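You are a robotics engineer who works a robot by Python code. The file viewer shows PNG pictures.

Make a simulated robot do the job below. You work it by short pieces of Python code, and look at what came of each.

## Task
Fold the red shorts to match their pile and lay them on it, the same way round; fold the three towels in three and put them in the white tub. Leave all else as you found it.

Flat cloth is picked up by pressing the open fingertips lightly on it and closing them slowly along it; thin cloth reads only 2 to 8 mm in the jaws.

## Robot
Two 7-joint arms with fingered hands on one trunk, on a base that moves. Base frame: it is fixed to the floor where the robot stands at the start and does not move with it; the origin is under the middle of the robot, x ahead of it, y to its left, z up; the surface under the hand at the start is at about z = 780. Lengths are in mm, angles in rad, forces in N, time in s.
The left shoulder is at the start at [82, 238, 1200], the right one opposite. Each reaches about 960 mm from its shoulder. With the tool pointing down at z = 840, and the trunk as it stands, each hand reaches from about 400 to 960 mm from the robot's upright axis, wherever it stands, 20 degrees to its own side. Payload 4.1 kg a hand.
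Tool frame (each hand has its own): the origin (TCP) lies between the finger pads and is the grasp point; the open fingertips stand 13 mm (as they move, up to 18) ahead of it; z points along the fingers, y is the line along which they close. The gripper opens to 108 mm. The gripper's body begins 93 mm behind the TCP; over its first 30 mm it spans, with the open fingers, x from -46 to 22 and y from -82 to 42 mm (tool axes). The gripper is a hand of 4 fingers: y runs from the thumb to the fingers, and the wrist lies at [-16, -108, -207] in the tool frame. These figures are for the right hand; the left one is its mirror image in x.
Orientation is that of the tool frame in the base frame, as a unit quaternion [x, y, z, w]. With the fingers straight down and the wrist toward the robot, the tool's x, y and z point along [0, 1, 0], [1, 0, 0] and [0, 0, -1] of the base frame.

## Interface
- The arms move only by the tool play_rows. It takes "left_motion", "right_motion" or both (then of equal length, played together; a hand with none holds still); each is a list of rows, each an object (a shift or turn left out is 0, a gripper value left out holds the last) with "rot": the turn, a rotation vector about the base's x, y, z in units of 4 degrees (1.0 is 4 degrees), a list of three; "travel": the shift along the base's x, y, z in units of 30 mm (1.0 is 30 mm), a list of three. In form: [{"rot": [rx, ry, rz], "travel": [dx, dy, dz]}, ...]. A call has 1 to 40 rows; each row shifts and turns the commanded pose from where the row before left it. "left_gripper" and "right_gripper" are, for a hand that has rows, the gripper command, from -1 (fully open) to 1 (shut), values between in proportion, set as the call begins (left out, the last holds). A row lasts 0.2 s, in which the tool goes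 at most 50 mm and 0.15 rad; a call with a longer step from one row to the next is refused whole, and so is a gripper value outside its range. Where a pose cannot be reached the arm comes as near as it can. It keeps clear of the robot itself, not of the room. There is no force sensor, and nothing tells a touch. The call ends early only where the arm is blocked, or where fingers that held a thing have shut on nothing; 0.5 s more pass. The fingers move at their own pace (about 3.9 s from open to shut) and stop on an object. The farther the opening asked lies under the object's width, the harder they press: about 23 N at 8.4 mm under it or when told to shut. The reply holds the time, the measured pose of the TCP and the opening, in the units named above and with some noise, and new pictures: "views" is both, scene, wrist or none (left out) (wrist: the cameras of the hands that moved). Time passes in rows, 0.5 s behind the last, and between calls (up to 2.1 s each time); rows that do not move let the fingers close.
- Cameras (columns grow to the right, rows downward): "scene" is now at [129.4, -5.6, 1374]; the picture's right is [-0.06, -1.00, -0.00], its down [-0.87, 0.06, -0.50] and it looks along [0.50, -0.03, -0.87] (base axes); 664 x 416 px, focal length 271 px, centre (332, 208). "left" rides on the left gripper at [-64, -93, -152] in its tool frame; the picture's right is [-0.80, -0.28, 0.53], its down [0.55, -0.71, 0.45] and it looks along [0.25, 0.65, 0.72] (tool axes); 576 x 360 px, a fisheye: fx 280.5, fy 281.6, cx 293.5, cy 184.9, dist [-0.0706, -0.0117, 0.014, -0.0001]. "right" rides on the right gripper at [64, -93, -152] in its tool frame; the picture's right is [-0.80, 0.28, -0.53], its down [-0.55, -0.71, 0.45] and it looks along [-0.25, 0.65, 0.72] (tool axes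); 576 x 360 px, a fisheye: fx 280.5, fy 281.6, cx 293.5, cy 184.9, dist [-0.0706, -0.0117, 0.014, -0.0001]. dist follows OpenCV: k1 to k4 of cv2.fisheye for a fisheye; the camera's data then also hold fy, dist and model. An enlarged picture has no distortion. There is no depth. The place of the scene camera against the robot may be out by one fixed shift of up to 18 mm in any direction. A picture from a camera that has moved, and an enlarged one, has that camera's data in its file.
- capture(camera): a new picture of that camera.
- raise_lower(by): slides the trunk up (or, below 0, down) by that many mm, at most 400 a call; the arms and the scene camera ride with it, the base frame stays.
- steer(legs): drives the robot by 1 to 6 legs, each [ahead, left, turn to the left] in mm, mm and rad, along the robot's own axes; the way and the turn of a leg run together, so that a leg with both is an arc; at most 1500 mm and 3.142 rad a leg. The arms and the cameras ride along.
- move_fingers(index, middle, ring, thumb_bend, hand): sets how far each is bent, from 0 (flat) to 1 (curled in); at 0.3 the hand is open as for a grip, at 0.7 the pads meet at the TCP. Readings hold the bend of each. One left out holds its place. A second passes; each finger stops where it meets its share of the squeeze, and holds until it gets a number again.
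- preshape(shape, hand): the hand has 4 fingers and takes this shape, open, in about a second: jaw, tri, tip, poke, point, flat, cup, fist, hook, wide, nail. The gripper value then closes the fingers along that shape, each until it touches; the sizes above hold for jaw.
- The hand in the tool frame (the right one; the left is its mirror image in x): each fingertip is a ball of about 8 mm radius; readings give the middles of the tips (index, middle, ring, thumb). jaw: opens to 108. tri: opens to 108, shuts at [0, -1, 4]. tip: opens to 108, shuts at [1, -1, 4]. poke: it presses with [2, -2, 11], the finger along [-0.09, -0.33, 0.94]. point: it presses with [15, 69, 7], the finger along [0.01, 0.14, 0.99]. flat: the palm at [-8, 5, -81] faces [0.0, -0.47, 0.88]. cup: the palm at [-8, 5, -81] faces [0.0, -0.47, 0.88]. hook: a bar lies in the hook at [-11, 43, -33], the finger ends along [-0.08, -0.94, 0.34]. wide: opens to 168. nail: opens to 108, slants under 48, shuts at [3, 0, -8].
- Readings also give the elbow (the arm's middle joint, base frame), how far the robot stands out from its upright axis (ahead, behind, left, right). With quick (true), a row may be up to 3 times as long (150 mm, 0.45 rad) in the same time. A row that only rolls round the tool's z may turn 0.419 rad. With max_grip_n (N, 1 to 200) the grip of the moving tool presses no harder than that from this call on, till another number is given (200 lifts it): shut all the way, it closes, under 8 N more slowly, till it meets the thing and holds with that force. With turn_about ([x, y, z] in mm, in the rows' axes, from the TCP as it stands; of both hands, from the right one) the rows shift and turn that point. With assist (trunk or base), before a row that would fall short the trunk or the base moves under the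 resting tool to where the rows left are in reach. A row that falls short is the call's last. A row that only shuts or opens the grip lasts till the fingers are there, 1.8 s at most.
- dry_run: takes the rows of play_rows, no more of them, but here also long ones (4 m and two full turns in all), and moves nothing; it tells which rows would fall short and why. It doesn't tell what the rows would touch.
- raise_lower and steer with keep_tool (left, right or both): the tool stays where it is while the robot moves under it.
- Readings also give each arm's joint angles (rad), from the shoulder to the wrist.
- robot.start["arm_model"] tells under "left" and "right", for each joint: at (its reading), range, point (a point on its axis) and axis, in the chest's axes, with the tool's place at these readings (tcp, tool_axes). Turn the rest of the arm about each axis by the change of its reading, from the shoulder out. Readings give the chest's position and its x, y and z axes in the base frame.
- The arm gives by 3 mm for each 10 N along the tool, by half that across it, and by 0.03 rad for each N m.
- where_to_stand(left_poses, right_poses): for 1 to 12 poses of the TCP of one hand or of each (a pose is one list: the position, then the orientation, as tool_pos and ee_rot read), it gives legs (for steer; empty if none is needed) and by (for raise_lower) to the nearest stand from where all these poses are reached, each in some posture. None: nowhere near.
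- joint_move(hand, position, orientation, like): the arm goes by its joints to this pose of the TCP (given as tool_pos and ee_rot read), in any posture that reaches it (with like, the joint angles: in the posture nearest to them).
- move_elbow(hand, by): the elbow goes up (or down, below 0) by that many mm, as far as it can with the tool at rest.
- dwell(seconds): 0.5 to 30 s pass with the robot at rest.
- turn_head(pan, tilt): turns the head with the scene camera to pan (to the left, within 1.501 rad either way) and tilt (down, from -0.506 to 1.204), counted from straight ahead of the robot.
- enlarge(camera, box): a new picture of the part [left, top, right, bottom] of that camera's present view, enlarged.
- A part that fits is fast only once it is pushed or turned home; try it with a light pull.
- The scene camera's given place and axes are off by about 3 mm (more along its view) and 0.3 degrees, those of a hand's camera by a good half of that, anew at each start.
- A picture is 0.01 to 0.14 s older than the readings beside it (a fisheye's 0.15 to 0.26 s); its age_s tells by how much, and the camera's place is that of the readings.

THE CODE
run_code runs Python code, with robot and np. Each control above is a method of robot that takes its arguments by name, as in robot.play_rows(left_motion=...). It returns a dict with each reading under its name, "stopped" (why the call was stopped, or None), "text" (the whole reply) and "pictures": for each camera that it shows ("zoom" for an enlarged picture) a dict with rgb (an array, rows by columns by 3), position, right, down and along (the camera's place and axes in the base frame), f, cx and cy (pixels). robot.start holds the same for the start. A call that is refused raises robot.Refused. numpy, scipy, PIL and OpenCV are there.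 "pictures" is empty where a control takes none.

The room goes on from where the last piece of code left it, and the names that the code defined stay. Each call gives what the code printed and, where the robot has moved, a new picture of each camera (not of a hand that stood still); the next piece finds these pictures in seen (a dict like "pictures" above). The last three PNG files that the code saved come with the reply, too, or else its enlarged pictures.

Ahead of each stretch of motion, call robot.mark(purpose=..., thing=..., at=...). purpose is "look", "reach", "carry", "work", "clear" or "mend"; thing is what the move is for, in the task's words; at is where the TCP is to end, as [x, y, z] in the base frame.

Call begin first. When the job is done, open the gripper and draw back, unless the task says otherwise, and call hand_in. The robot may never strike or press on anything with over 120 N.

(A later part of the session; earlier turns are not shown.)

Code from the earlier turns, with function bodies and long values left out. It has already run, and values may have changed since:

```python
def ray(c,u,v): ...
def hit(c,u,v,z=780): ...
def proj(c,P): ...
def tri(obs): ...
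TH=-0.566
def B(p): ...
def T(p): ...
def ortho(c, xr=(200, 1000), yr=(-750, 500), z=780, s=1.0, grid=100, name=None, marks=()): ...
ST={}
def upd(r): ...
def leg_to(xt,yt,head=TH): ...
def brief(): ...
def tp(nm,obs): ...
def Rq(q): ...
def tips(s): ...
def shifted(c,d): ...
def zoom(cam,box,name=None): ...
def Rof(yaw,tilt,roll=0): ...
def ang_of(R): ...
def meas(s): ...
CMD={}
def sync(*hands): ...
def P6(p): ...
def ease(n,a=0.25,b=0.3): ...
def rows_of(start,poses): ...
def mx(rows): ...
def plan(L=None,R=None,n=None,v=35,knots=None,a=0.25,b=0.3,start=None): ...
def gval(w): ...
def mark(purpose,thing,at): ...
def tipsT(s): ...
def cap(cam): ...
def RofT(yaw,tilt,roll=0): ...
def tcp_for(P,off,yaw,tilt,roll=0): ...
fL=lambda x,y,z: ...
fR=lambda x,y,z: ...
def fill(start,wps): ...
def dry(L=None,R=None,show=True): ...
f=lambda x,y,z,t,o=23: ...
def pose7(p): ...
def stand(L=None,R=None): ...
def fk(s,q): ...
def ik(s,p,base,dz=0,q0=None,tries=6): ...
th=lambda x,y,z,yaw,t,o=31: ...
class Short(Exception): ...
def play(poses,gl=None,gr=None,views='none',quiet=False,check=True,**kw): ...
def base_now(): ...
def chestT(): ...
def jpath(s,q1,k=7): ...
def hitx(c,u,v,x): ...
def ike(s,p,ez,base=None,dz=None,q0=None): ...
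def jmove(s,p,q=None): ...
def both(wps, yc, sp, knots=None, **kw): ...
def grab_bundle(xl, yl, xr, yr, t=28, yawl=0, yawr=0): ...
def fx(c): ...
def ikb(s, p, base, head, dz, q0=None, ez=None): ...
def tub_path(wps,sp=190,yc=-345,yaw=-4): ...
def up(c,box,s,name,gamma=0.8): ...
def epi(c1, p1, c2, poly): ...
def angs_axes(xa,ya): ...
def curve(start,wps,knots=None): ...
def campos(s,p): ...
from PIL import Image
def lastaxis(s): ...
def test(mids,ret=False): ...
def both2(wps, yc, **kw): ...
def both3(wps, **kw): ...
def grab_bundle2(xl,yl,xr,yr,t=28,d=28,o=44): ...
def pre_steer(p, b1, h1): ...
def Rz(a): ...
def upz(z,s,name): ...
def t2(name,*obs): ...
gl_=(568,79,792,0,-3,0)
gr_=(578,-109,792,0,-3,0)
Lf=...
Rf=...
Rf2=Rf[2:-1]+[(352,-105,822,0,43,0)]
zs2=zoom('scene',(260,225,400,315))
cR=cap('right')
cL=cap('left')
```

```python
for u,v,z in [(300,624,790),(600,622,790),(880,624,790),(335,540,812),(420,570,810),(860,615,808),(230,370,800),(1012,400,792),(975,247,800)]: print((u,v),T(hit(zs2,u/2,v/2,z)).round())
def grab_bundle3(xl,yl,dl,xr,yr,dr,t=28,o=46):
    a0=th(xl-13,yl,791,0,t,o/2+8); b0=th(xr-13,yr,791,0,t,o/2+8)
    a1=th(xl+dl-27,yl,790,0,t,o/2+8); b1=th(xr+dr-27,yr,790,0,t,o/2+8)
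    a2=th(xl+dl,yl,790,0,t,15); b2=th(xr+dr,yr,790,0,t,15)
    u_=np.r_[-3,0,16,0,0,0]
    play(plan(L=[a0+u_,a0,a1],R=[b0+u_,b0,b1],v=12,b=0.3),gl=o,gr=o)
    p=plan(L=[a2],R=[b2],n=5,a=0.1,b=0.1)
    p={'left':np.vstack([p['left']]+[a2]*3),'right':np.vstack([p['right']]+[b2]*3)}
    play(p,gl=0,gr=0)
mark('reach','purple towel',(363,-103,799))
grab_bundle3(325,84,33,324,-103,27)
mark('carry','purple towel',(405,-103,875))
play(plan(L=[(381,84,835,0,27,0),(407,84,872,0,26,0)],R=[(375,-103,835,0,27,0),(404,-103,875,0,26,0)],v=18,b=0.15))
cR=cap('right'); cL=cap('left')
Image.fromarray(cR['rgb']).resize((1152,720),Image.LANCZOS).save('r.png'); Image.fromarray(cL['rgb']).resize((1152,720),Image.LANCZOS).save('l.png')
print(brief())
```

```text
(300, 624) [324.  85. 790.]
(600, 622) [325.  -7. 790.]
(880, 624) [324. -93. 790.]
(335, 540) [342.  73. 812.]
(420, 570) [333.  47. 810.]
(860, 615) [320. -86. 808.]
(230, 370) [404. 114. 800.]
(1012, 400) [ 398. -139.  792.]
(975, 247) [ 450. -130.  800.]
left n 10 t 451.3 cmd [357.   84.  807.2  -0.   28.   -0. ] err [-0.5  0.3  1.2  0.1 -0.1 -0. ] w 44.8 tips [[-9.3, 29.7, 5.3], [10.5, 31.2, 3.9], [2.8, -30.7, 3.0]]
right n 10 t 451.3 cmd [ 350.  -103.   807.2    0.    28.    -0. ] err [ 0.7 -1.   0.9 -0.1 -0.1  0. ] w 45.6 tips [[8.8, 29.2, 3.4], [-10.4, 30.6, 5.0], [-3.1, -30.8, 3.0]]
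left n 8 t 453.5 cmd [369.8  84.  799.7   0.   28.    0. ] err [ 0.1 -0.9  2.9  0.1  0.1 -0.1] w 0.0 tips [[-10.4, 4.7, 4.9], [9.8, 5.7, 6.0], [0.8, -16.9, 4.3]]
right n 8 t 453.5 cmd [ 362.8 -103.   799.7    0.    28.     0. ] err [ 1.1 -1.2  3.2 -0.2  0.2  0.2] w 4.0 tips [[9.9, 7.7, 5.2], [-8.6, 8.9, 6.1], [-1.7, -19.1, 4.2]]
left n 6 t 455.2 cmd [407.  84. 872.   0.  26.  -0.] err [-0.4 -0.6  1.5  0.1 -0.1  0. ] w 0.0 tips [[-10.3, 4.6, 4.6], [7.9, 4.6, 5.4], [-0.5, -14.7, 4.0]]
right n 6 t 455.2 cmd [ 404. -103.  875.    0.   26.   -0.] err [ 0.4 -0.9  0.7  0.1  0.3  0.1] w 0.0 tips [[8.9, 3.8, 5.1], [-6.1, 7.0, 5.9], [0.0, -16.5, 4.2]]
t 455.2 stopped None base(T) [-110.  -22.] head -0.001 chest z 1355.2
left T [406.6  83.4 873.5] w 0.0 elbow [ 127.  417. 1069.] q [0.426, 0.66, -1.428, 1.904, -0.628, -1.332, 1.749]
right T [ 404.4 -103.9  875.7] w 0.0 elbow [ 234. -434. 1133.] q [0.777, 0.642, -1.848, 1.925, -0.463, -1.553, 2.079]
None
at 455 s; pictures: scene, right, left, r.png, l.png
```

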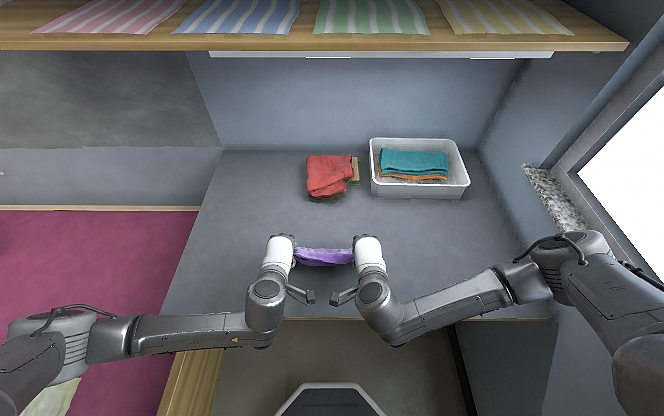

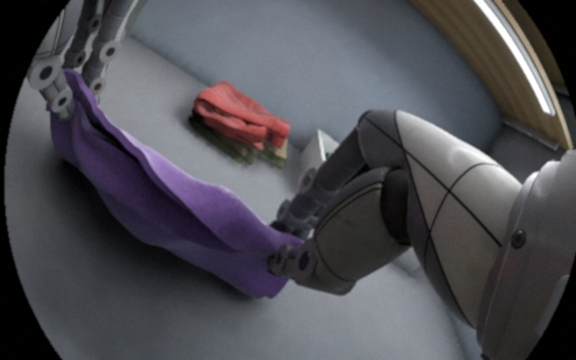

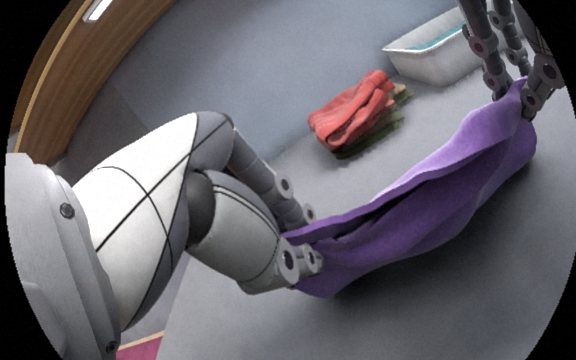

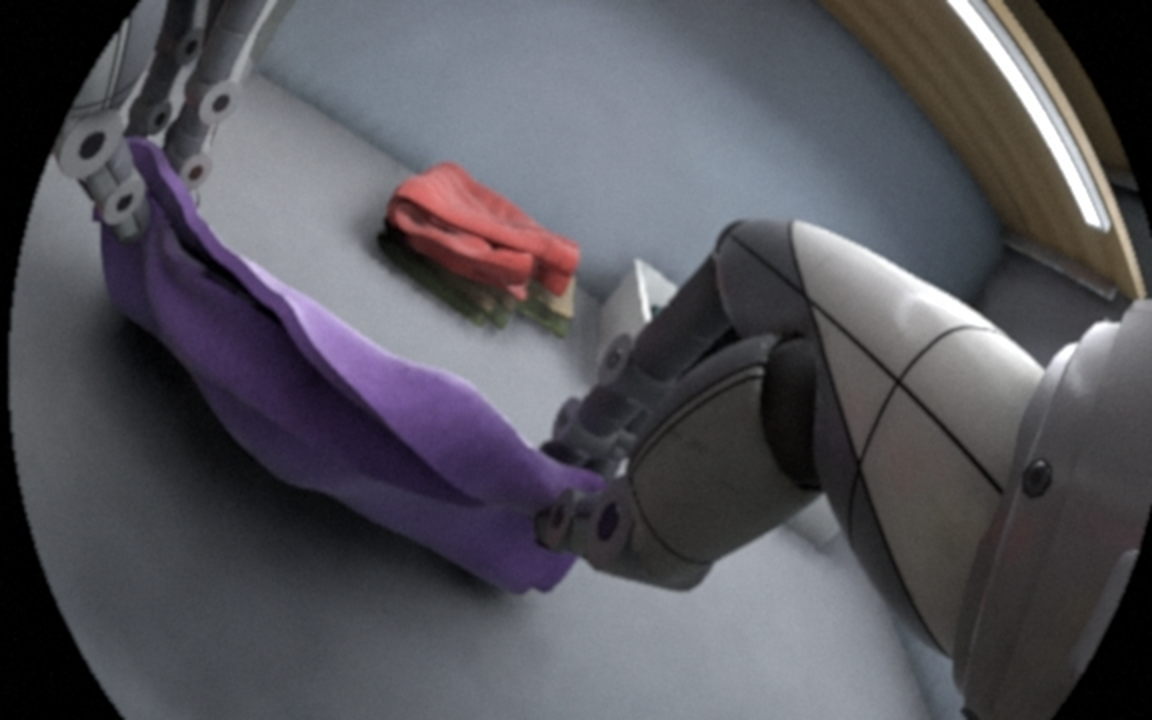

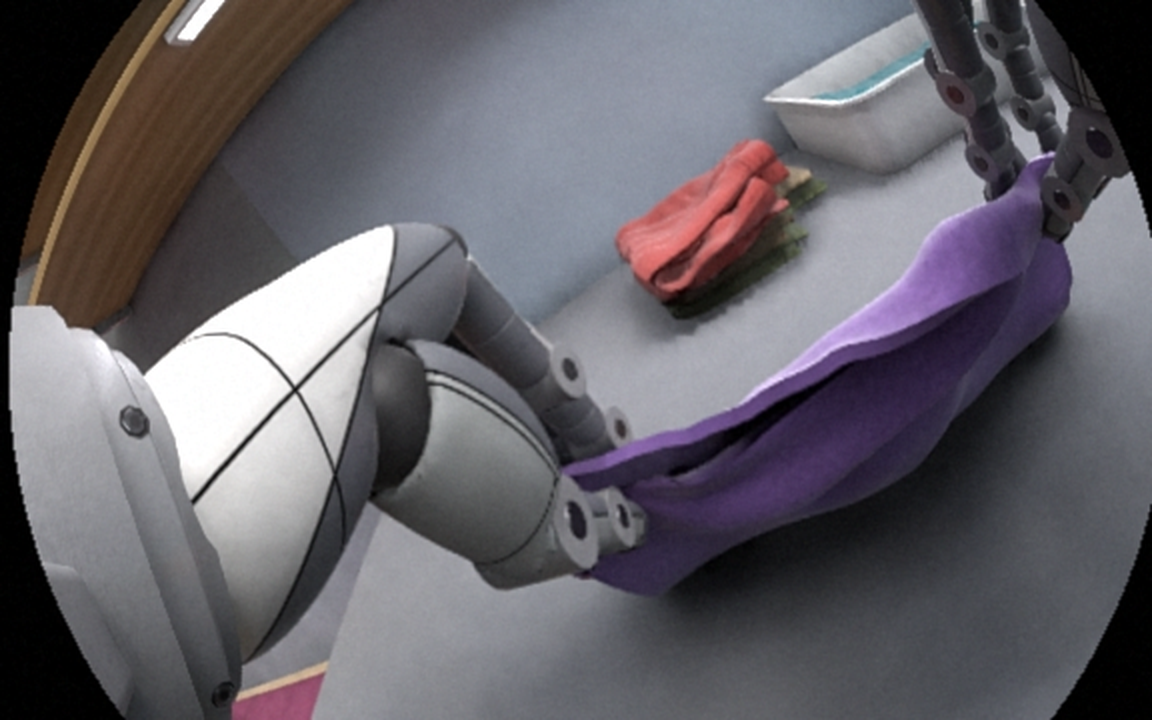

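```python
Lt,Rt=tub_path([(815,1005,25)],sp=188,yc=-345)
pl=pre_steer(Lt[0],(108,-20),-11); pr=pre_steer(Rt[0],(108,-20),-11)
P=plan(L=[(440,68,955,0,25,0),(530,0,1003,3,25,0),pl],R=[(440,-119,955,0,25,0),(545,-187,1003,3,25,0),pr],v=30,a=0.15)
print(np.linalg.norm(P['left'][:,:3]-P['right'][:,:3],axis=1).round())
mark('carry','purple towel',(795,-442,850))
play(P)
print(brief())
b0,_=base_now()
for s in('left','right'):
    e_=T(np.array(ST[s+'_elbow']))
    print(s,'elbow after',(np.array([108,-20])+Rz(np.radians(-11))[:2,:2]@(e_[:2]-np.array(b0))).round(),e_[2].round())
```

```text
[187. 188. 188. 188. 189. 190. 190. 189. 189. 189. 188. 188. 188. 188. 188. 188. 188. 188.]
left n 18 t 460.3 cmd [ 634.4 -115.6 1005.     7.    25.     0. ] err [-0.2  0.6  0.4  0.1  0.2  0. ] w 0.0 tips [[-10.3, 4.6, 4.6], [6.0, 4.9, 6.1], [-0.5, -14.7, 4.0]]
right n 18 t 460.3 cmd [ 665.4 -301.1 1005.     7.    25.     0. ] err [ 0.4 -0.5  0.5 -0.2  0.1  0.2] w 0.0 tips [[8.9, 3.8, 5.1], [-8.5, 5.7, 5.6], [0.0, -16.5, 4.2]]
t 460.3 stopped None base(T) [-110.  -22.] head -0.001 chest z 1355.1
left T [ 634.2 -115.  1005.4] w 0.0 elbow [ 292.  181. 1142.] q [0.965, 0.117, -1.229, 1.269, -0.157, -1.372, 1.578]
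right T [ 665.8 -301.6 1005.5] w 0.0 elbow [ 242. -532. 1292.] q [1.042, 1.061, -1.606, 1.562, -0.215, -0.574, 1.969]
None
left elbow after [537. 108.] 1142.0
right elbow after [ 351. -582.] 1292.0
at 460 s; pictures: scene, right, left
```

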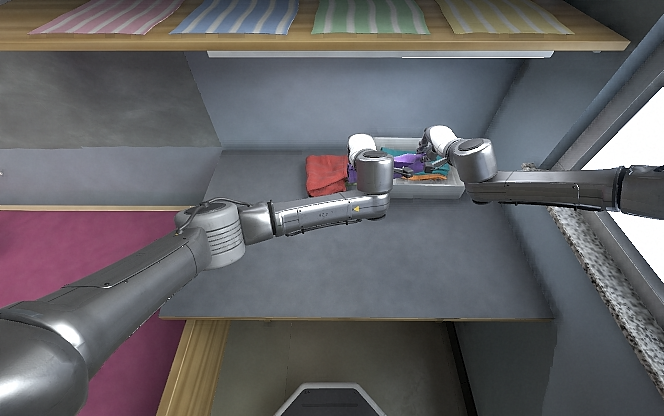

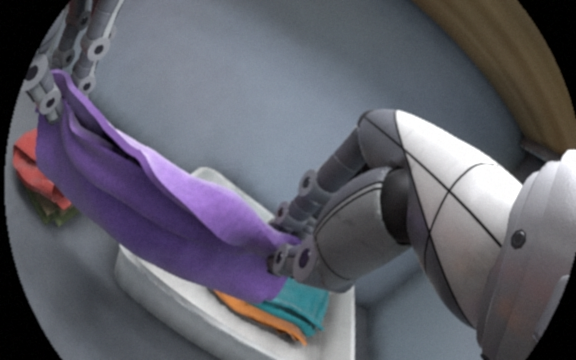

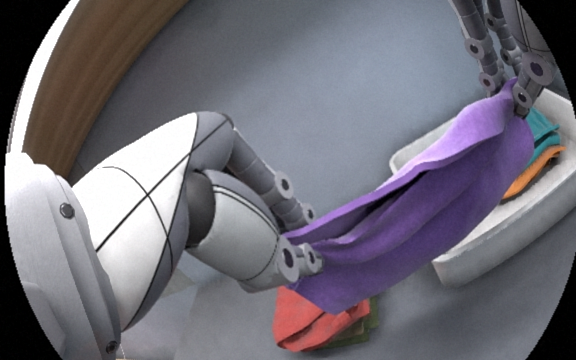

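```python
mark('carry','purple towel',(795,-442,850))
r=upd(robot.move_elbow(hand='right',by=-210)); print(r['stopped']); print(brief())
b0,_=base_now()
ok=True
for s in('left','right'):
    e_=T(np.array(ST[s+'_elbow'])); ea=np.array([108,-20])+Rz(np.radians(-11))[:2,:2]@(e_[:2]-np.array(b0))
    print(s,'elbow after',ea.round(),e_[2].round())
    if s=='right' and ea[1]<-520: ok=False
if ok:
    r=upd(robot.steer(legs=[[float(x) for x in leg_to(108,-20,TH-np.radians(11))]])); sync(); print(r['stopped']); print(brief()); print(CMD)
c=cap('scene'); cR=cap('right'); cL=cap('left')
Image.fromarray(cR['rgb']).resize((1152,720),Image.LANCZOS).save('r.png'); Image.fromarray(cL['rgb']).resize((1152,720),Image.LANCZOS).save('l.png')
```

```text
None
t 462.3 stopped None base(T) [-110.  -22.] head -0.001 chest z 1355.6
left T [ 634.5 -115.5 1005.9] w 0.0 elbow [ 292.  181. 1143.] q [0.967, 0.115, -1.229, 1.265, -0.155, -1.37, 1.578]
right T [ 666.  -302.3 1005. ] w 0.0 elbow [ 165. -451. 1084.] q [0.464, 0.606, -0.483, 1.62, 0.178, -0.78, 0.658]
None
left elbow after [536. 107.] 1143.0
right elbow after [ 292. -488.] 1084.0
None
t 464.9 stopped None base(T) [109. -20.] head -0.191 chest z 1355.5
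left T [ 820.1 -250.  1006.2] w 0.0 elbow [ 540.  105. 1142.] q [0.967, 0.115, -1.227, 1.265, -0.157, -1.374, 1.58]
right T [ 816.2 -439.2 1005.6] w 0.0 elbow [ 297. -491. 1085.] q [0.464, 0.607, -0.489, 1.621, 0.176, -0.778, 0.658]
None
{'left': array([ 820.06, -250.02, 1006.2 ,   -3.61,   25.15,    0.02]), 'right': array([ 816.21, -439.19, 1005.6 ,   -3.73,   25.06,    0.1 ])}
at 465 s; pictures: scene, right, left, r.png, l.png
```

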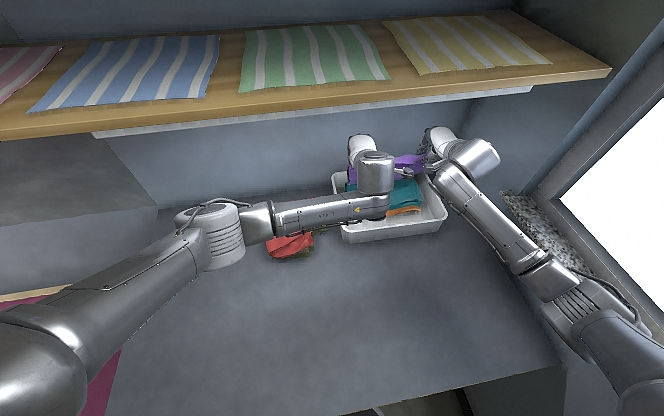

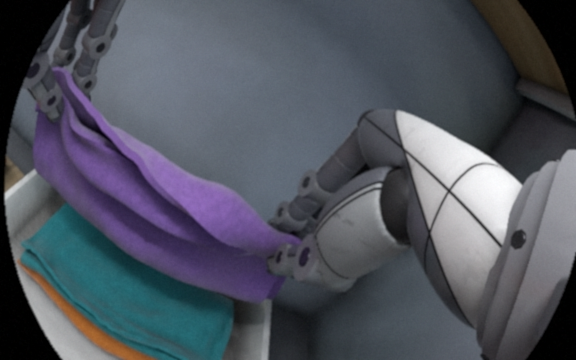

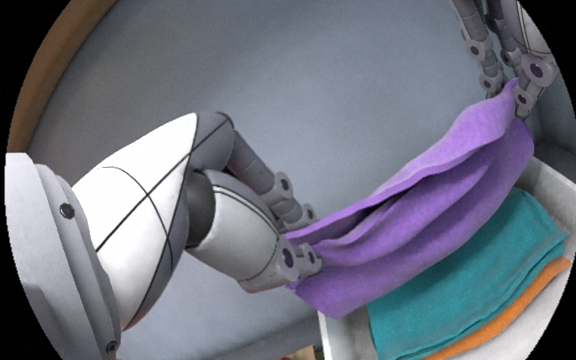

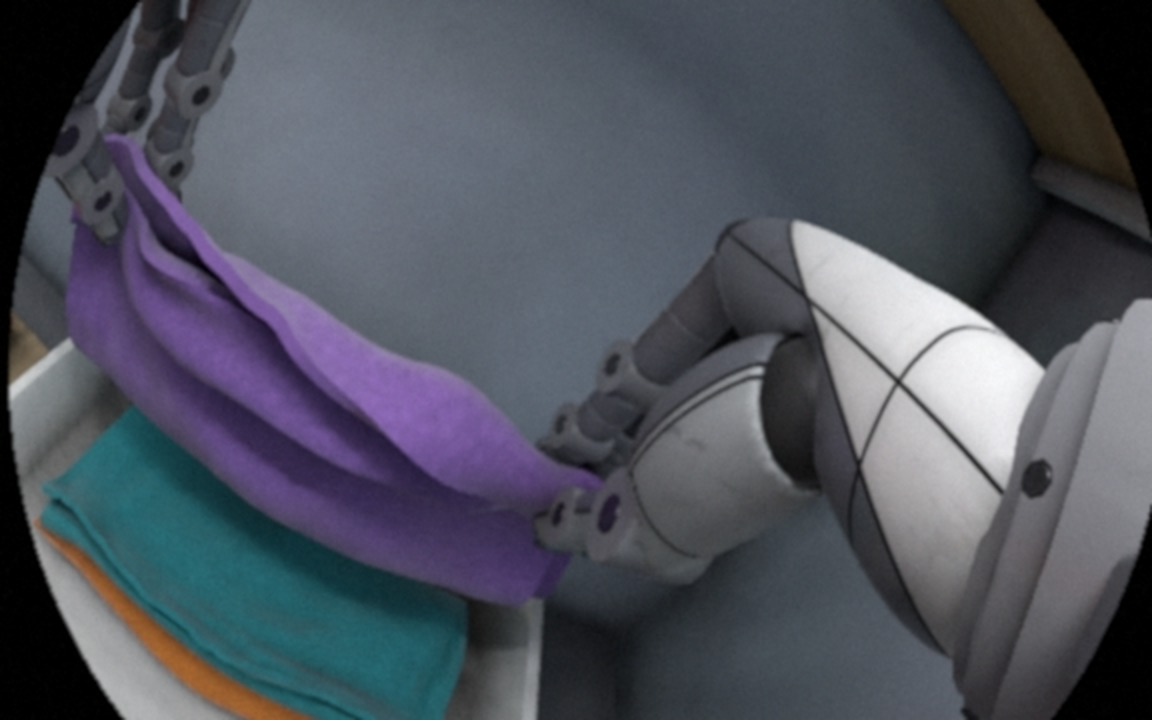

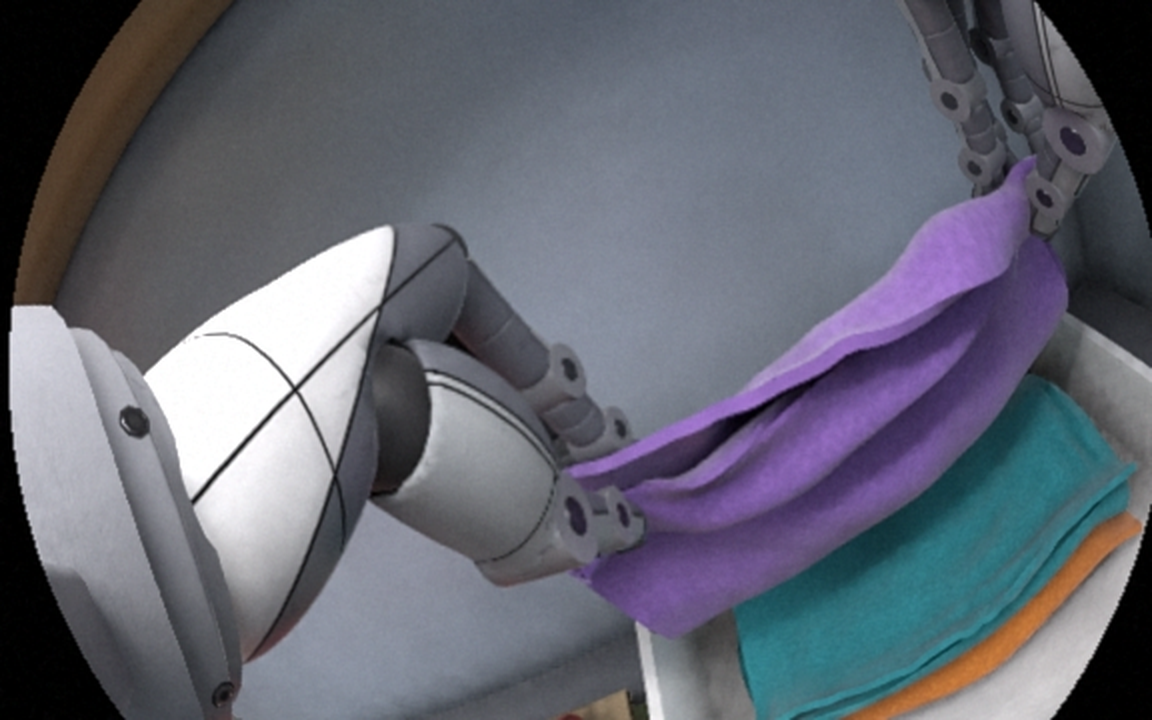

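```python
t2('pBL',(cR,70,335),(cL,670,637))
t2('pBR',(cR,525,603),(cL,1066,305))
t2('tealFR',(cR,466,603),(cL,1035,377))
for z in (820,830,840): print(z,T(hit(cR,43/2,490/2,z)).round(),T(hit(cL,1135/2,467/2,z)).round(),T(hit(cL,1035/2,377/2,z)).round(),T(hit(cL,740/2,620/2,z)).round())
zs=zoom('scene',(330,150,460,250)); upz(zs,2,'z1.png')
```

```text
pBL [ 807.5 -229.1  930. ] [1. 1.]
pBR [ 823.1 -468.7  924.9] [2.4 2.4]
tealFR [ 867.7 -472.1  848.2] [3.8 3.8]
820 [ 790. -214.  820.] [ 773. -483.  820.] [ 884. -489.  820.] [ 878. -231.  820.]
830 [ 786. -220.  830.] [ 769. -477.  830.] [ 877. -482.  830.] [ 870. -234.  830.]
840 [ 782. -225.  840.] [ 766. -471.  840.] [ 869. -476.  840.] [ 863. -236.  840.]
at 465 s; pictures: z1.png
```

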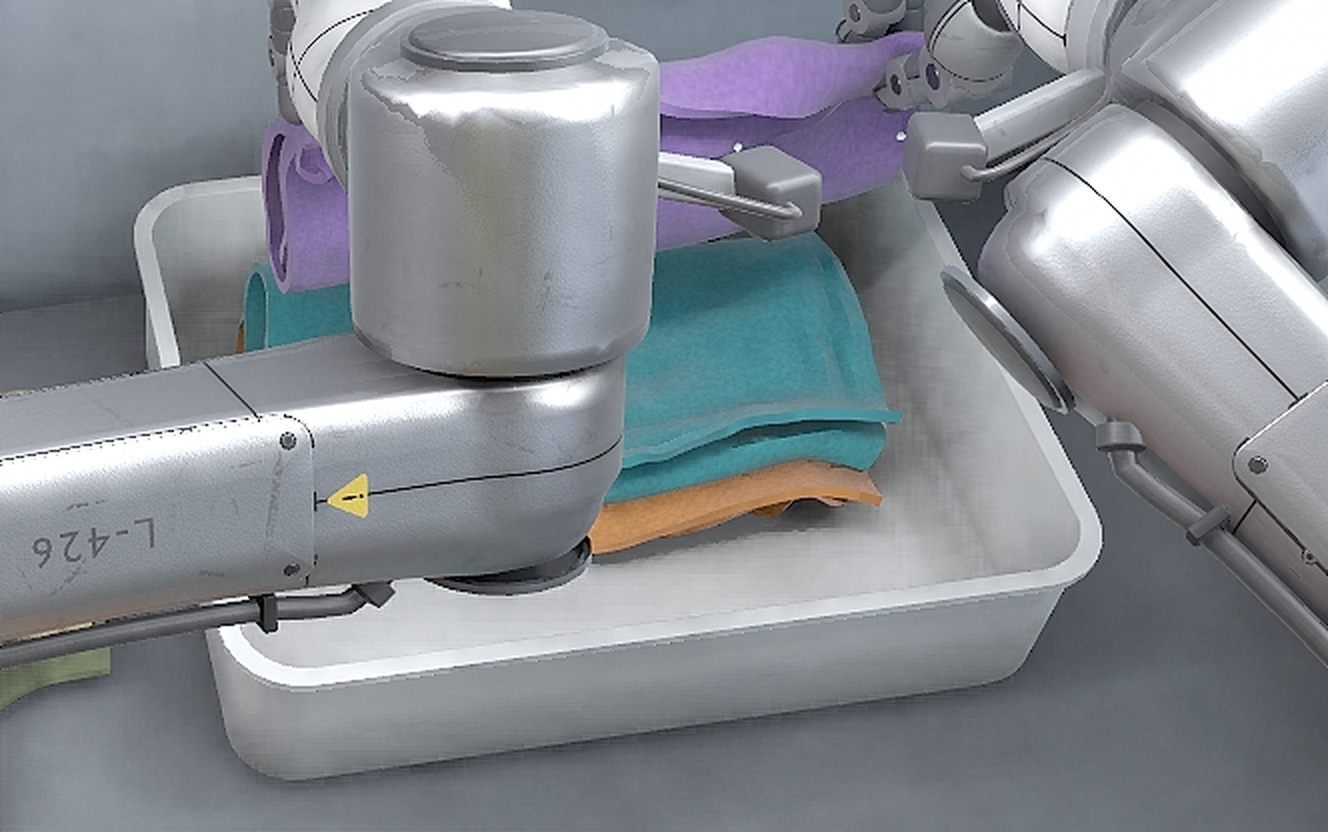

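```python
t2('teal NR hem',(zs,900,413),(cL,1135,467))
t2('teal FR',(zs,820,235),(cL,1035,377))
t2('or NR',(zs,880,502),(cL,1141,527))
zl=zoom('left',(440,150,576,330)); upz(zl,2,'z2.png')
zr=zoom('right',(5,170,165,330)); upz(zr,2,'z3.png')
zs3=zoom('scene',(340,155,380,195)); upz(zs3,2,'z1.png')
```

```text
teal NR hem [ 760.3 -461.9  855.2] [0.8 0.8]
teal FR [ 854.9 -463.9  859.8] [1.1 1.1]
or NR [ 743.4 -456.8  820.7] [0. 0.]
at 465 s; pictures: z2.png, z3.png, z1.png
```

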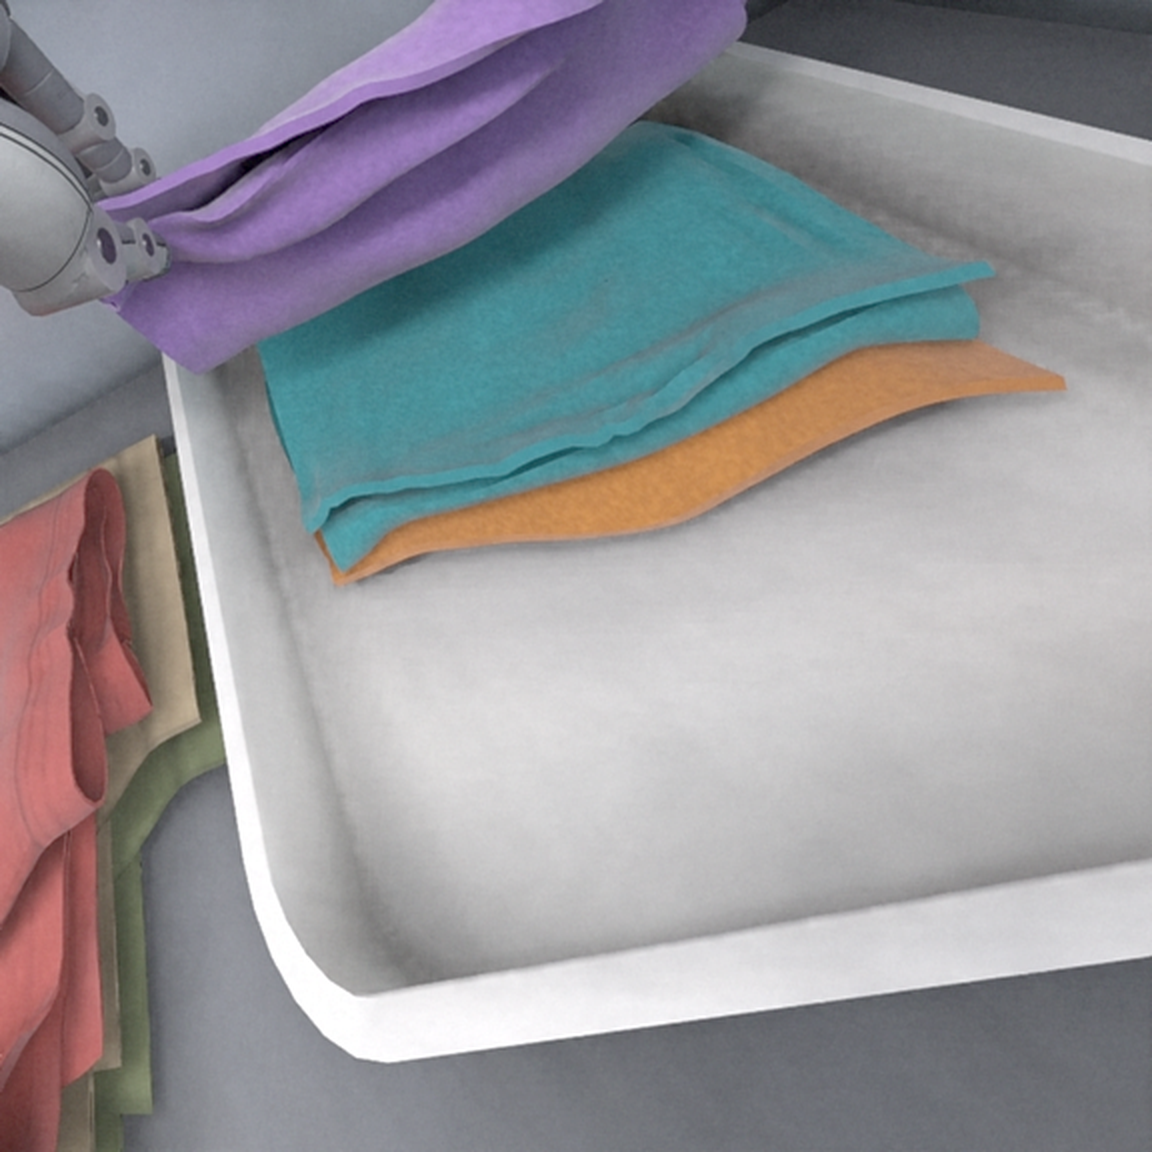

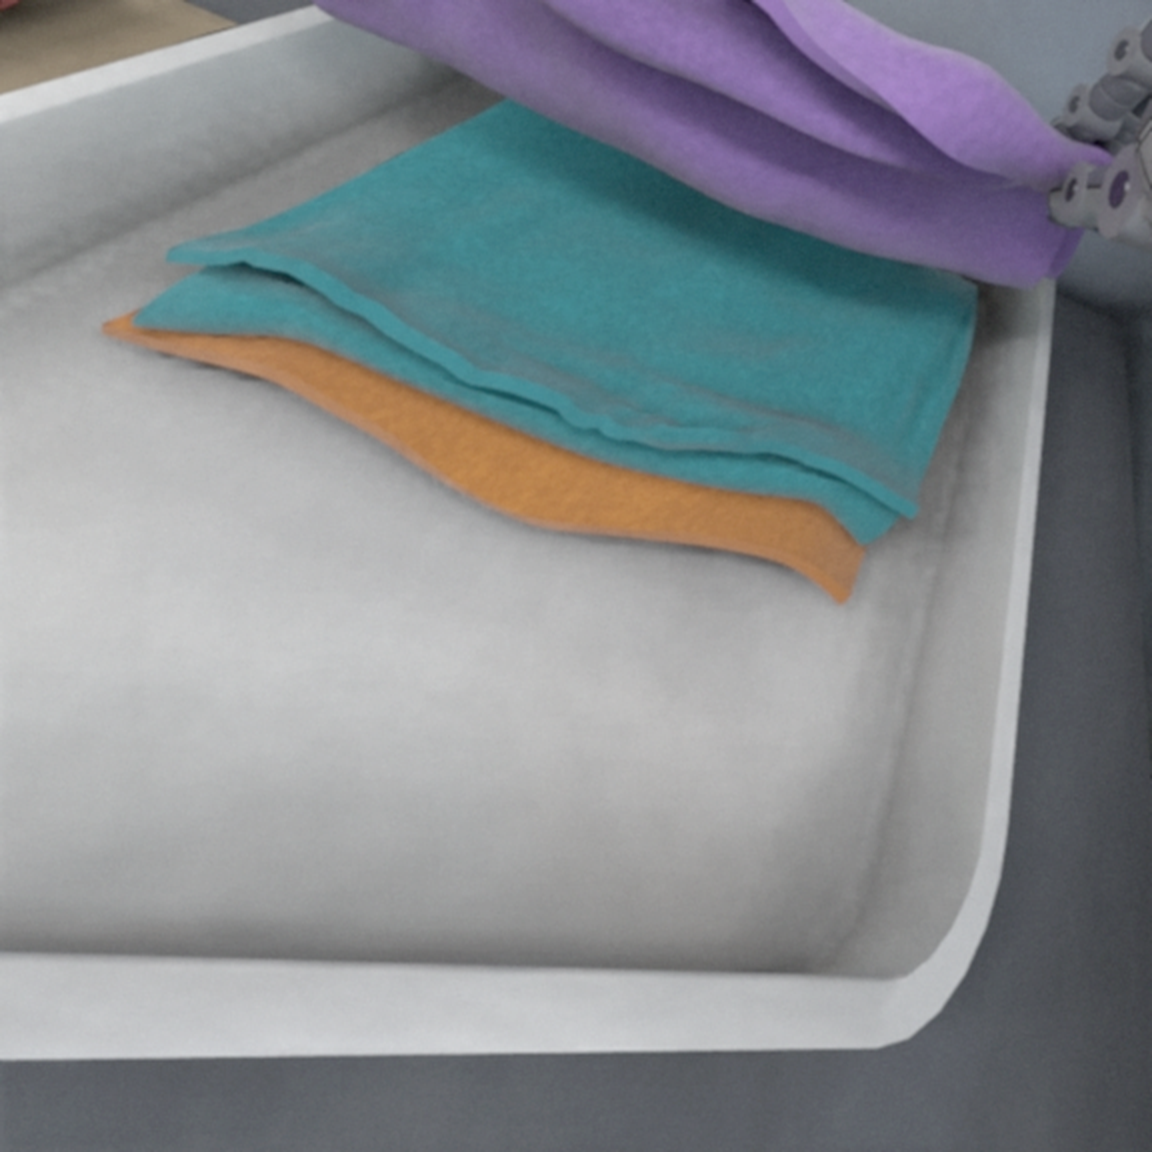

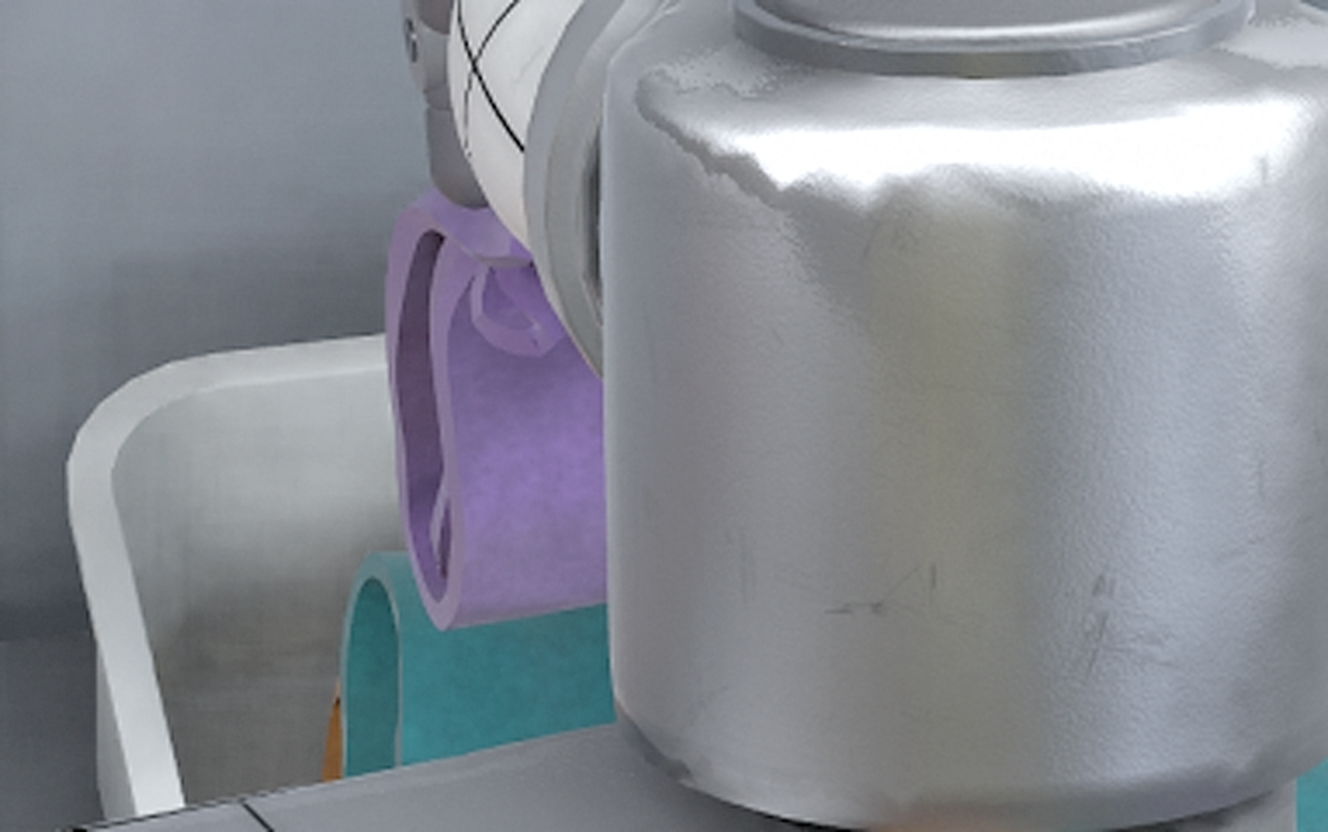

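```python
t2('teal NR hem',(zl,990,265),(zr,915,512))
t2('teal NL hem',(zl,308,528),(zr,168,255))
t2('teal mid hem',(zl,605,438),(zr,565,410))
t2('teal NR fold',(zl,978,338),(zr,866,545))
t2('teal NL fold',(zl,346,570),(zr,133,324))
t2('or NR',(zl,1064,382),(zr,846,603))
t2('or NL',(zl,338,585),(zr,103,328))
t2('teal FR',(zl,645,122),(zr,977,288))
t2('rim',(zl,375,1030),(zr,375,1030)) if 0 else None
```

```text
teal NR hem [ 764.9 -467.2  848. ] [0.8 0.8]
teal NL hem [ 779.5 -226.1  844.6] [0.3 0.3]
teal mid hem [ 756.2 -340.6  874.7] [1.8 1.8]
teal NR fold [ 763.3 -463.1  811.6] [1.1 1.1]
teal NL fold [ 768.  -230.8  829.4] [0.6 0.6]
or NR [ 745.5 -460.6  814.9] [0.4 0.4]
or NL [ 769.3 -221.5  817.4] [1. 1.]
teal FR [ 882.  -480.2  832.5] [2. 2.]
at 465 s; pictures: none, as the robot has not moved
```

```python
zr=zoom('right',(20,55,150,200)); upz(zr,2,'z1.png')
zl=zoom('left',(420,60,560,200)); upz(zl,2,'z2.png')
zl2=zoom('left',(265,190,395,320)); upz(zl2,2,'z3.png')
```

```text
at 465 s; pictures: z1.png, z2.png, z3.png
```

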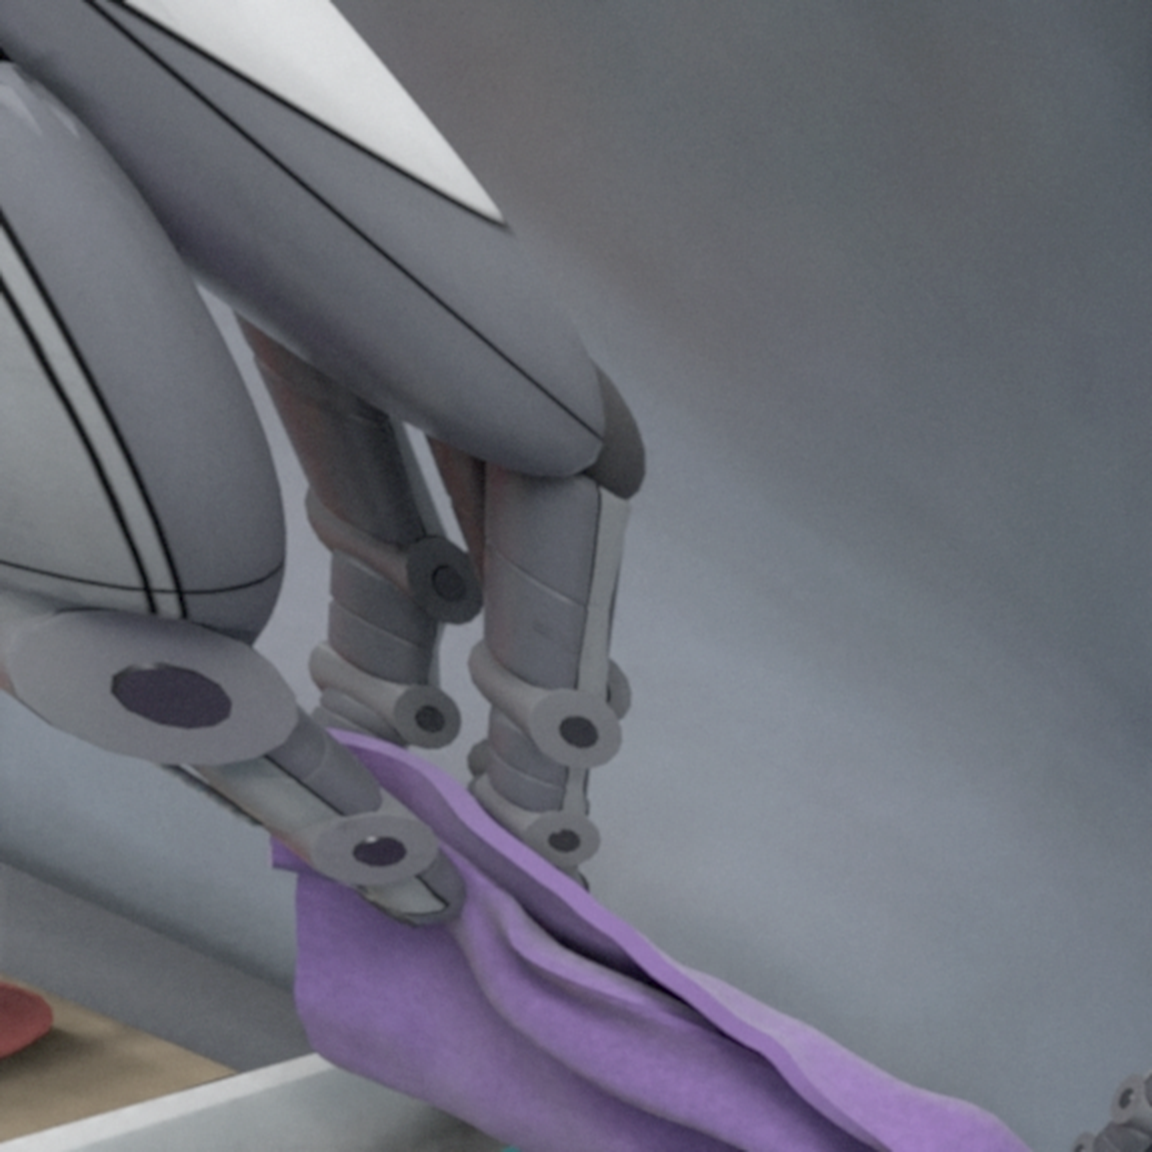

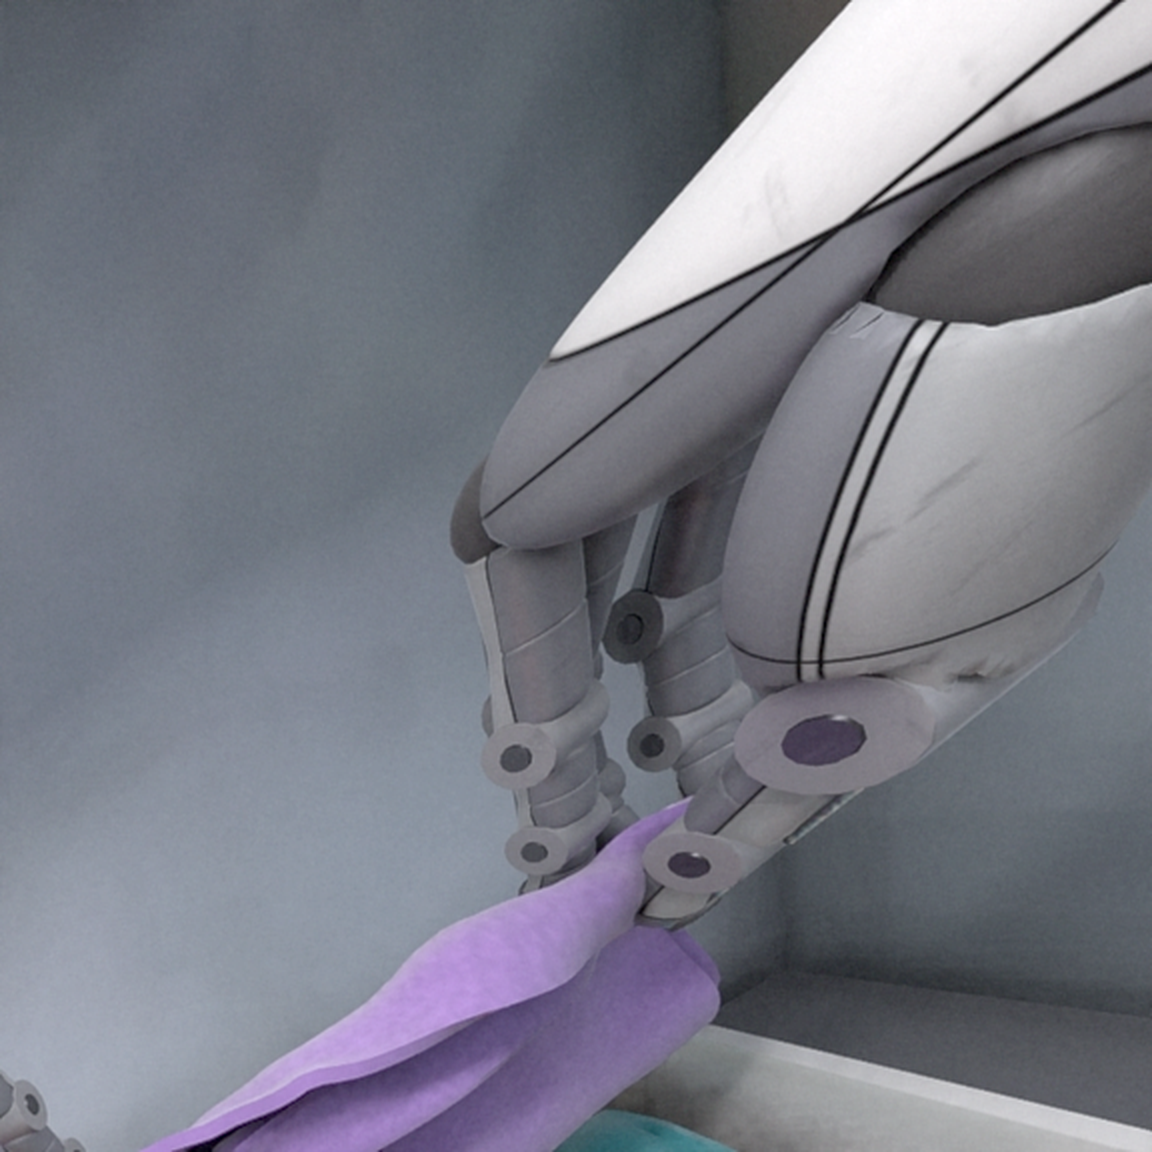

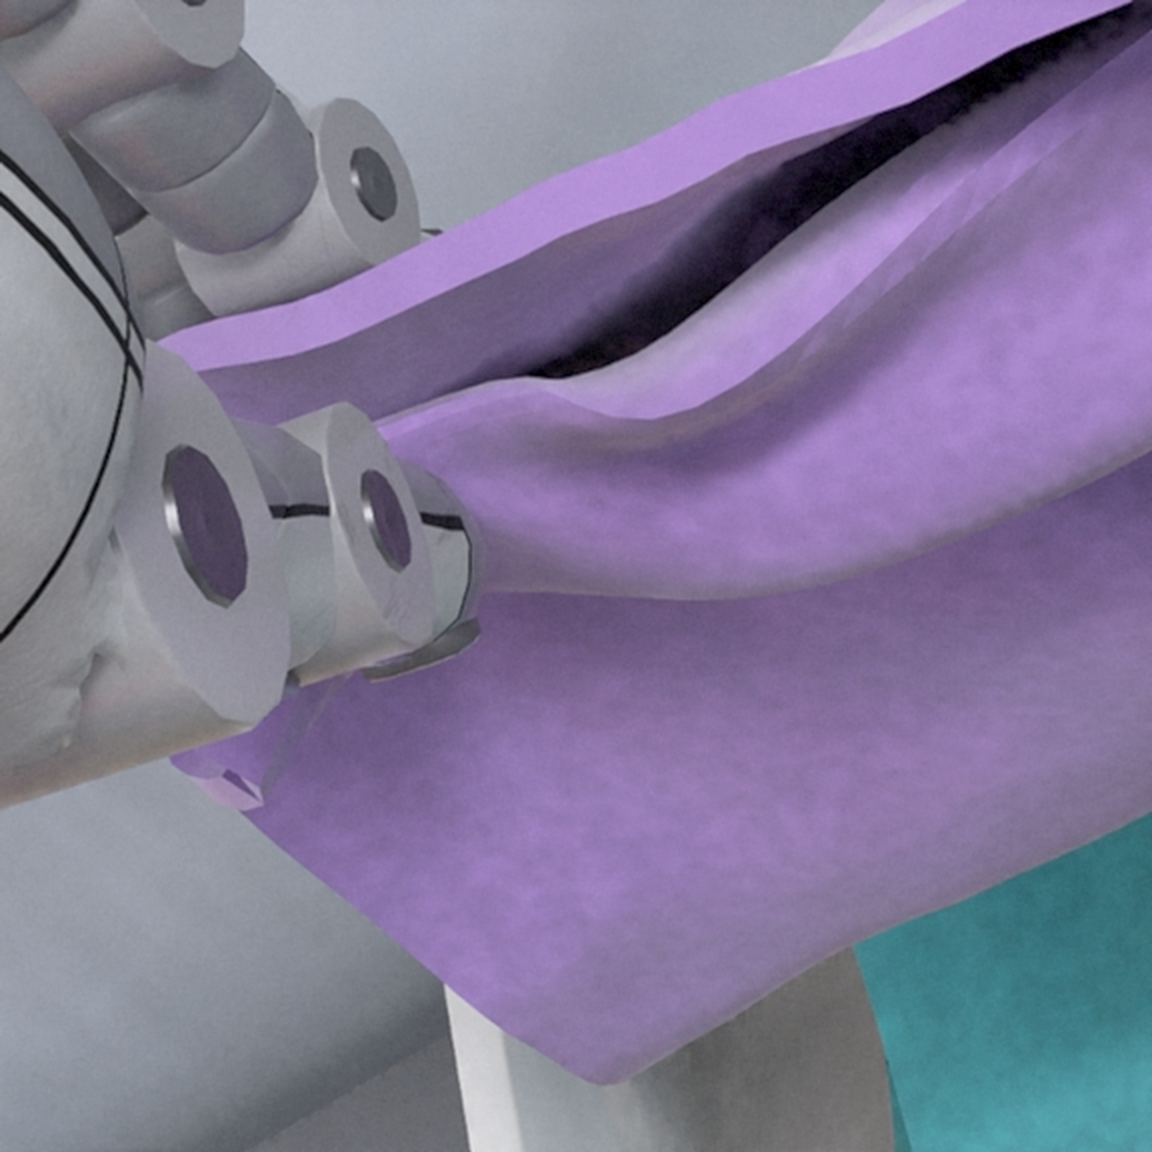

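```python
Lp,Rp=tub_path([(846,975,27),(856,930,27),(850,913,26),(815,885,23),(772,862,20)],sp=189,yc=-347)
mark('carry','purple towel',Rp[-1])
play(plan(L=Lp,R=Rp,v=18,a=.2,b=.25))
cR=cap('right'); Image.fromarray(cR['rgb']).resize((1152,720),Image.LANCZOS).save('r0.png')
cL=cap('left'); Image.fromarray(cL['rgb']).resize((1152,720),Image.LANCZOS).save('l0.png')
zs=zoom('scene',(330,160,450,245)); upz(zs,2,'z1.png')
print(brief())
```

```text
left n 16 t 468.6 cmd [ 774.5 -252.5  862.    -4.    20.     0. ] err [ 0.2  0.2 -0.8  0.3  0.   0. ] w 0.0 tips [[-9.8, 3.3, 4.5], [7.2, 4.7, 5.9], [-0.5, -14.7, 4.0]]
right n 16 t 468.6 cmd [ 769.5 -441.5  862.    -4.    20.     0. ] err [ 0.4  0.6 -0.2 -0.   0.1  0.2] w 0.0 tips [[9.0, 3.7, 5.5], [-7.7, 5.6, 7.4], [0.0, -16.5, 4.2]]
t 468.6 stopped None base(T) [109. -20.] head -0.191 chest z 1356.1
left T [ 774.7 -252.3  861.2] w 0.0 elbow [ 490.   86. 1095.] q [0.826, 0.01, -1.347, 1.005, -0.227, -1.197, 1.74]
right T [ 769.9 -440.9  861.8] w 0.0 elbow [ 255. -456. 1042.] q [0.321, 0.504, -0.497, 1.428, 0.079, -0.578, 0.627]
None
at 469 s; pictures: scene, right, left, r0.png, l0.png, z1.png
```

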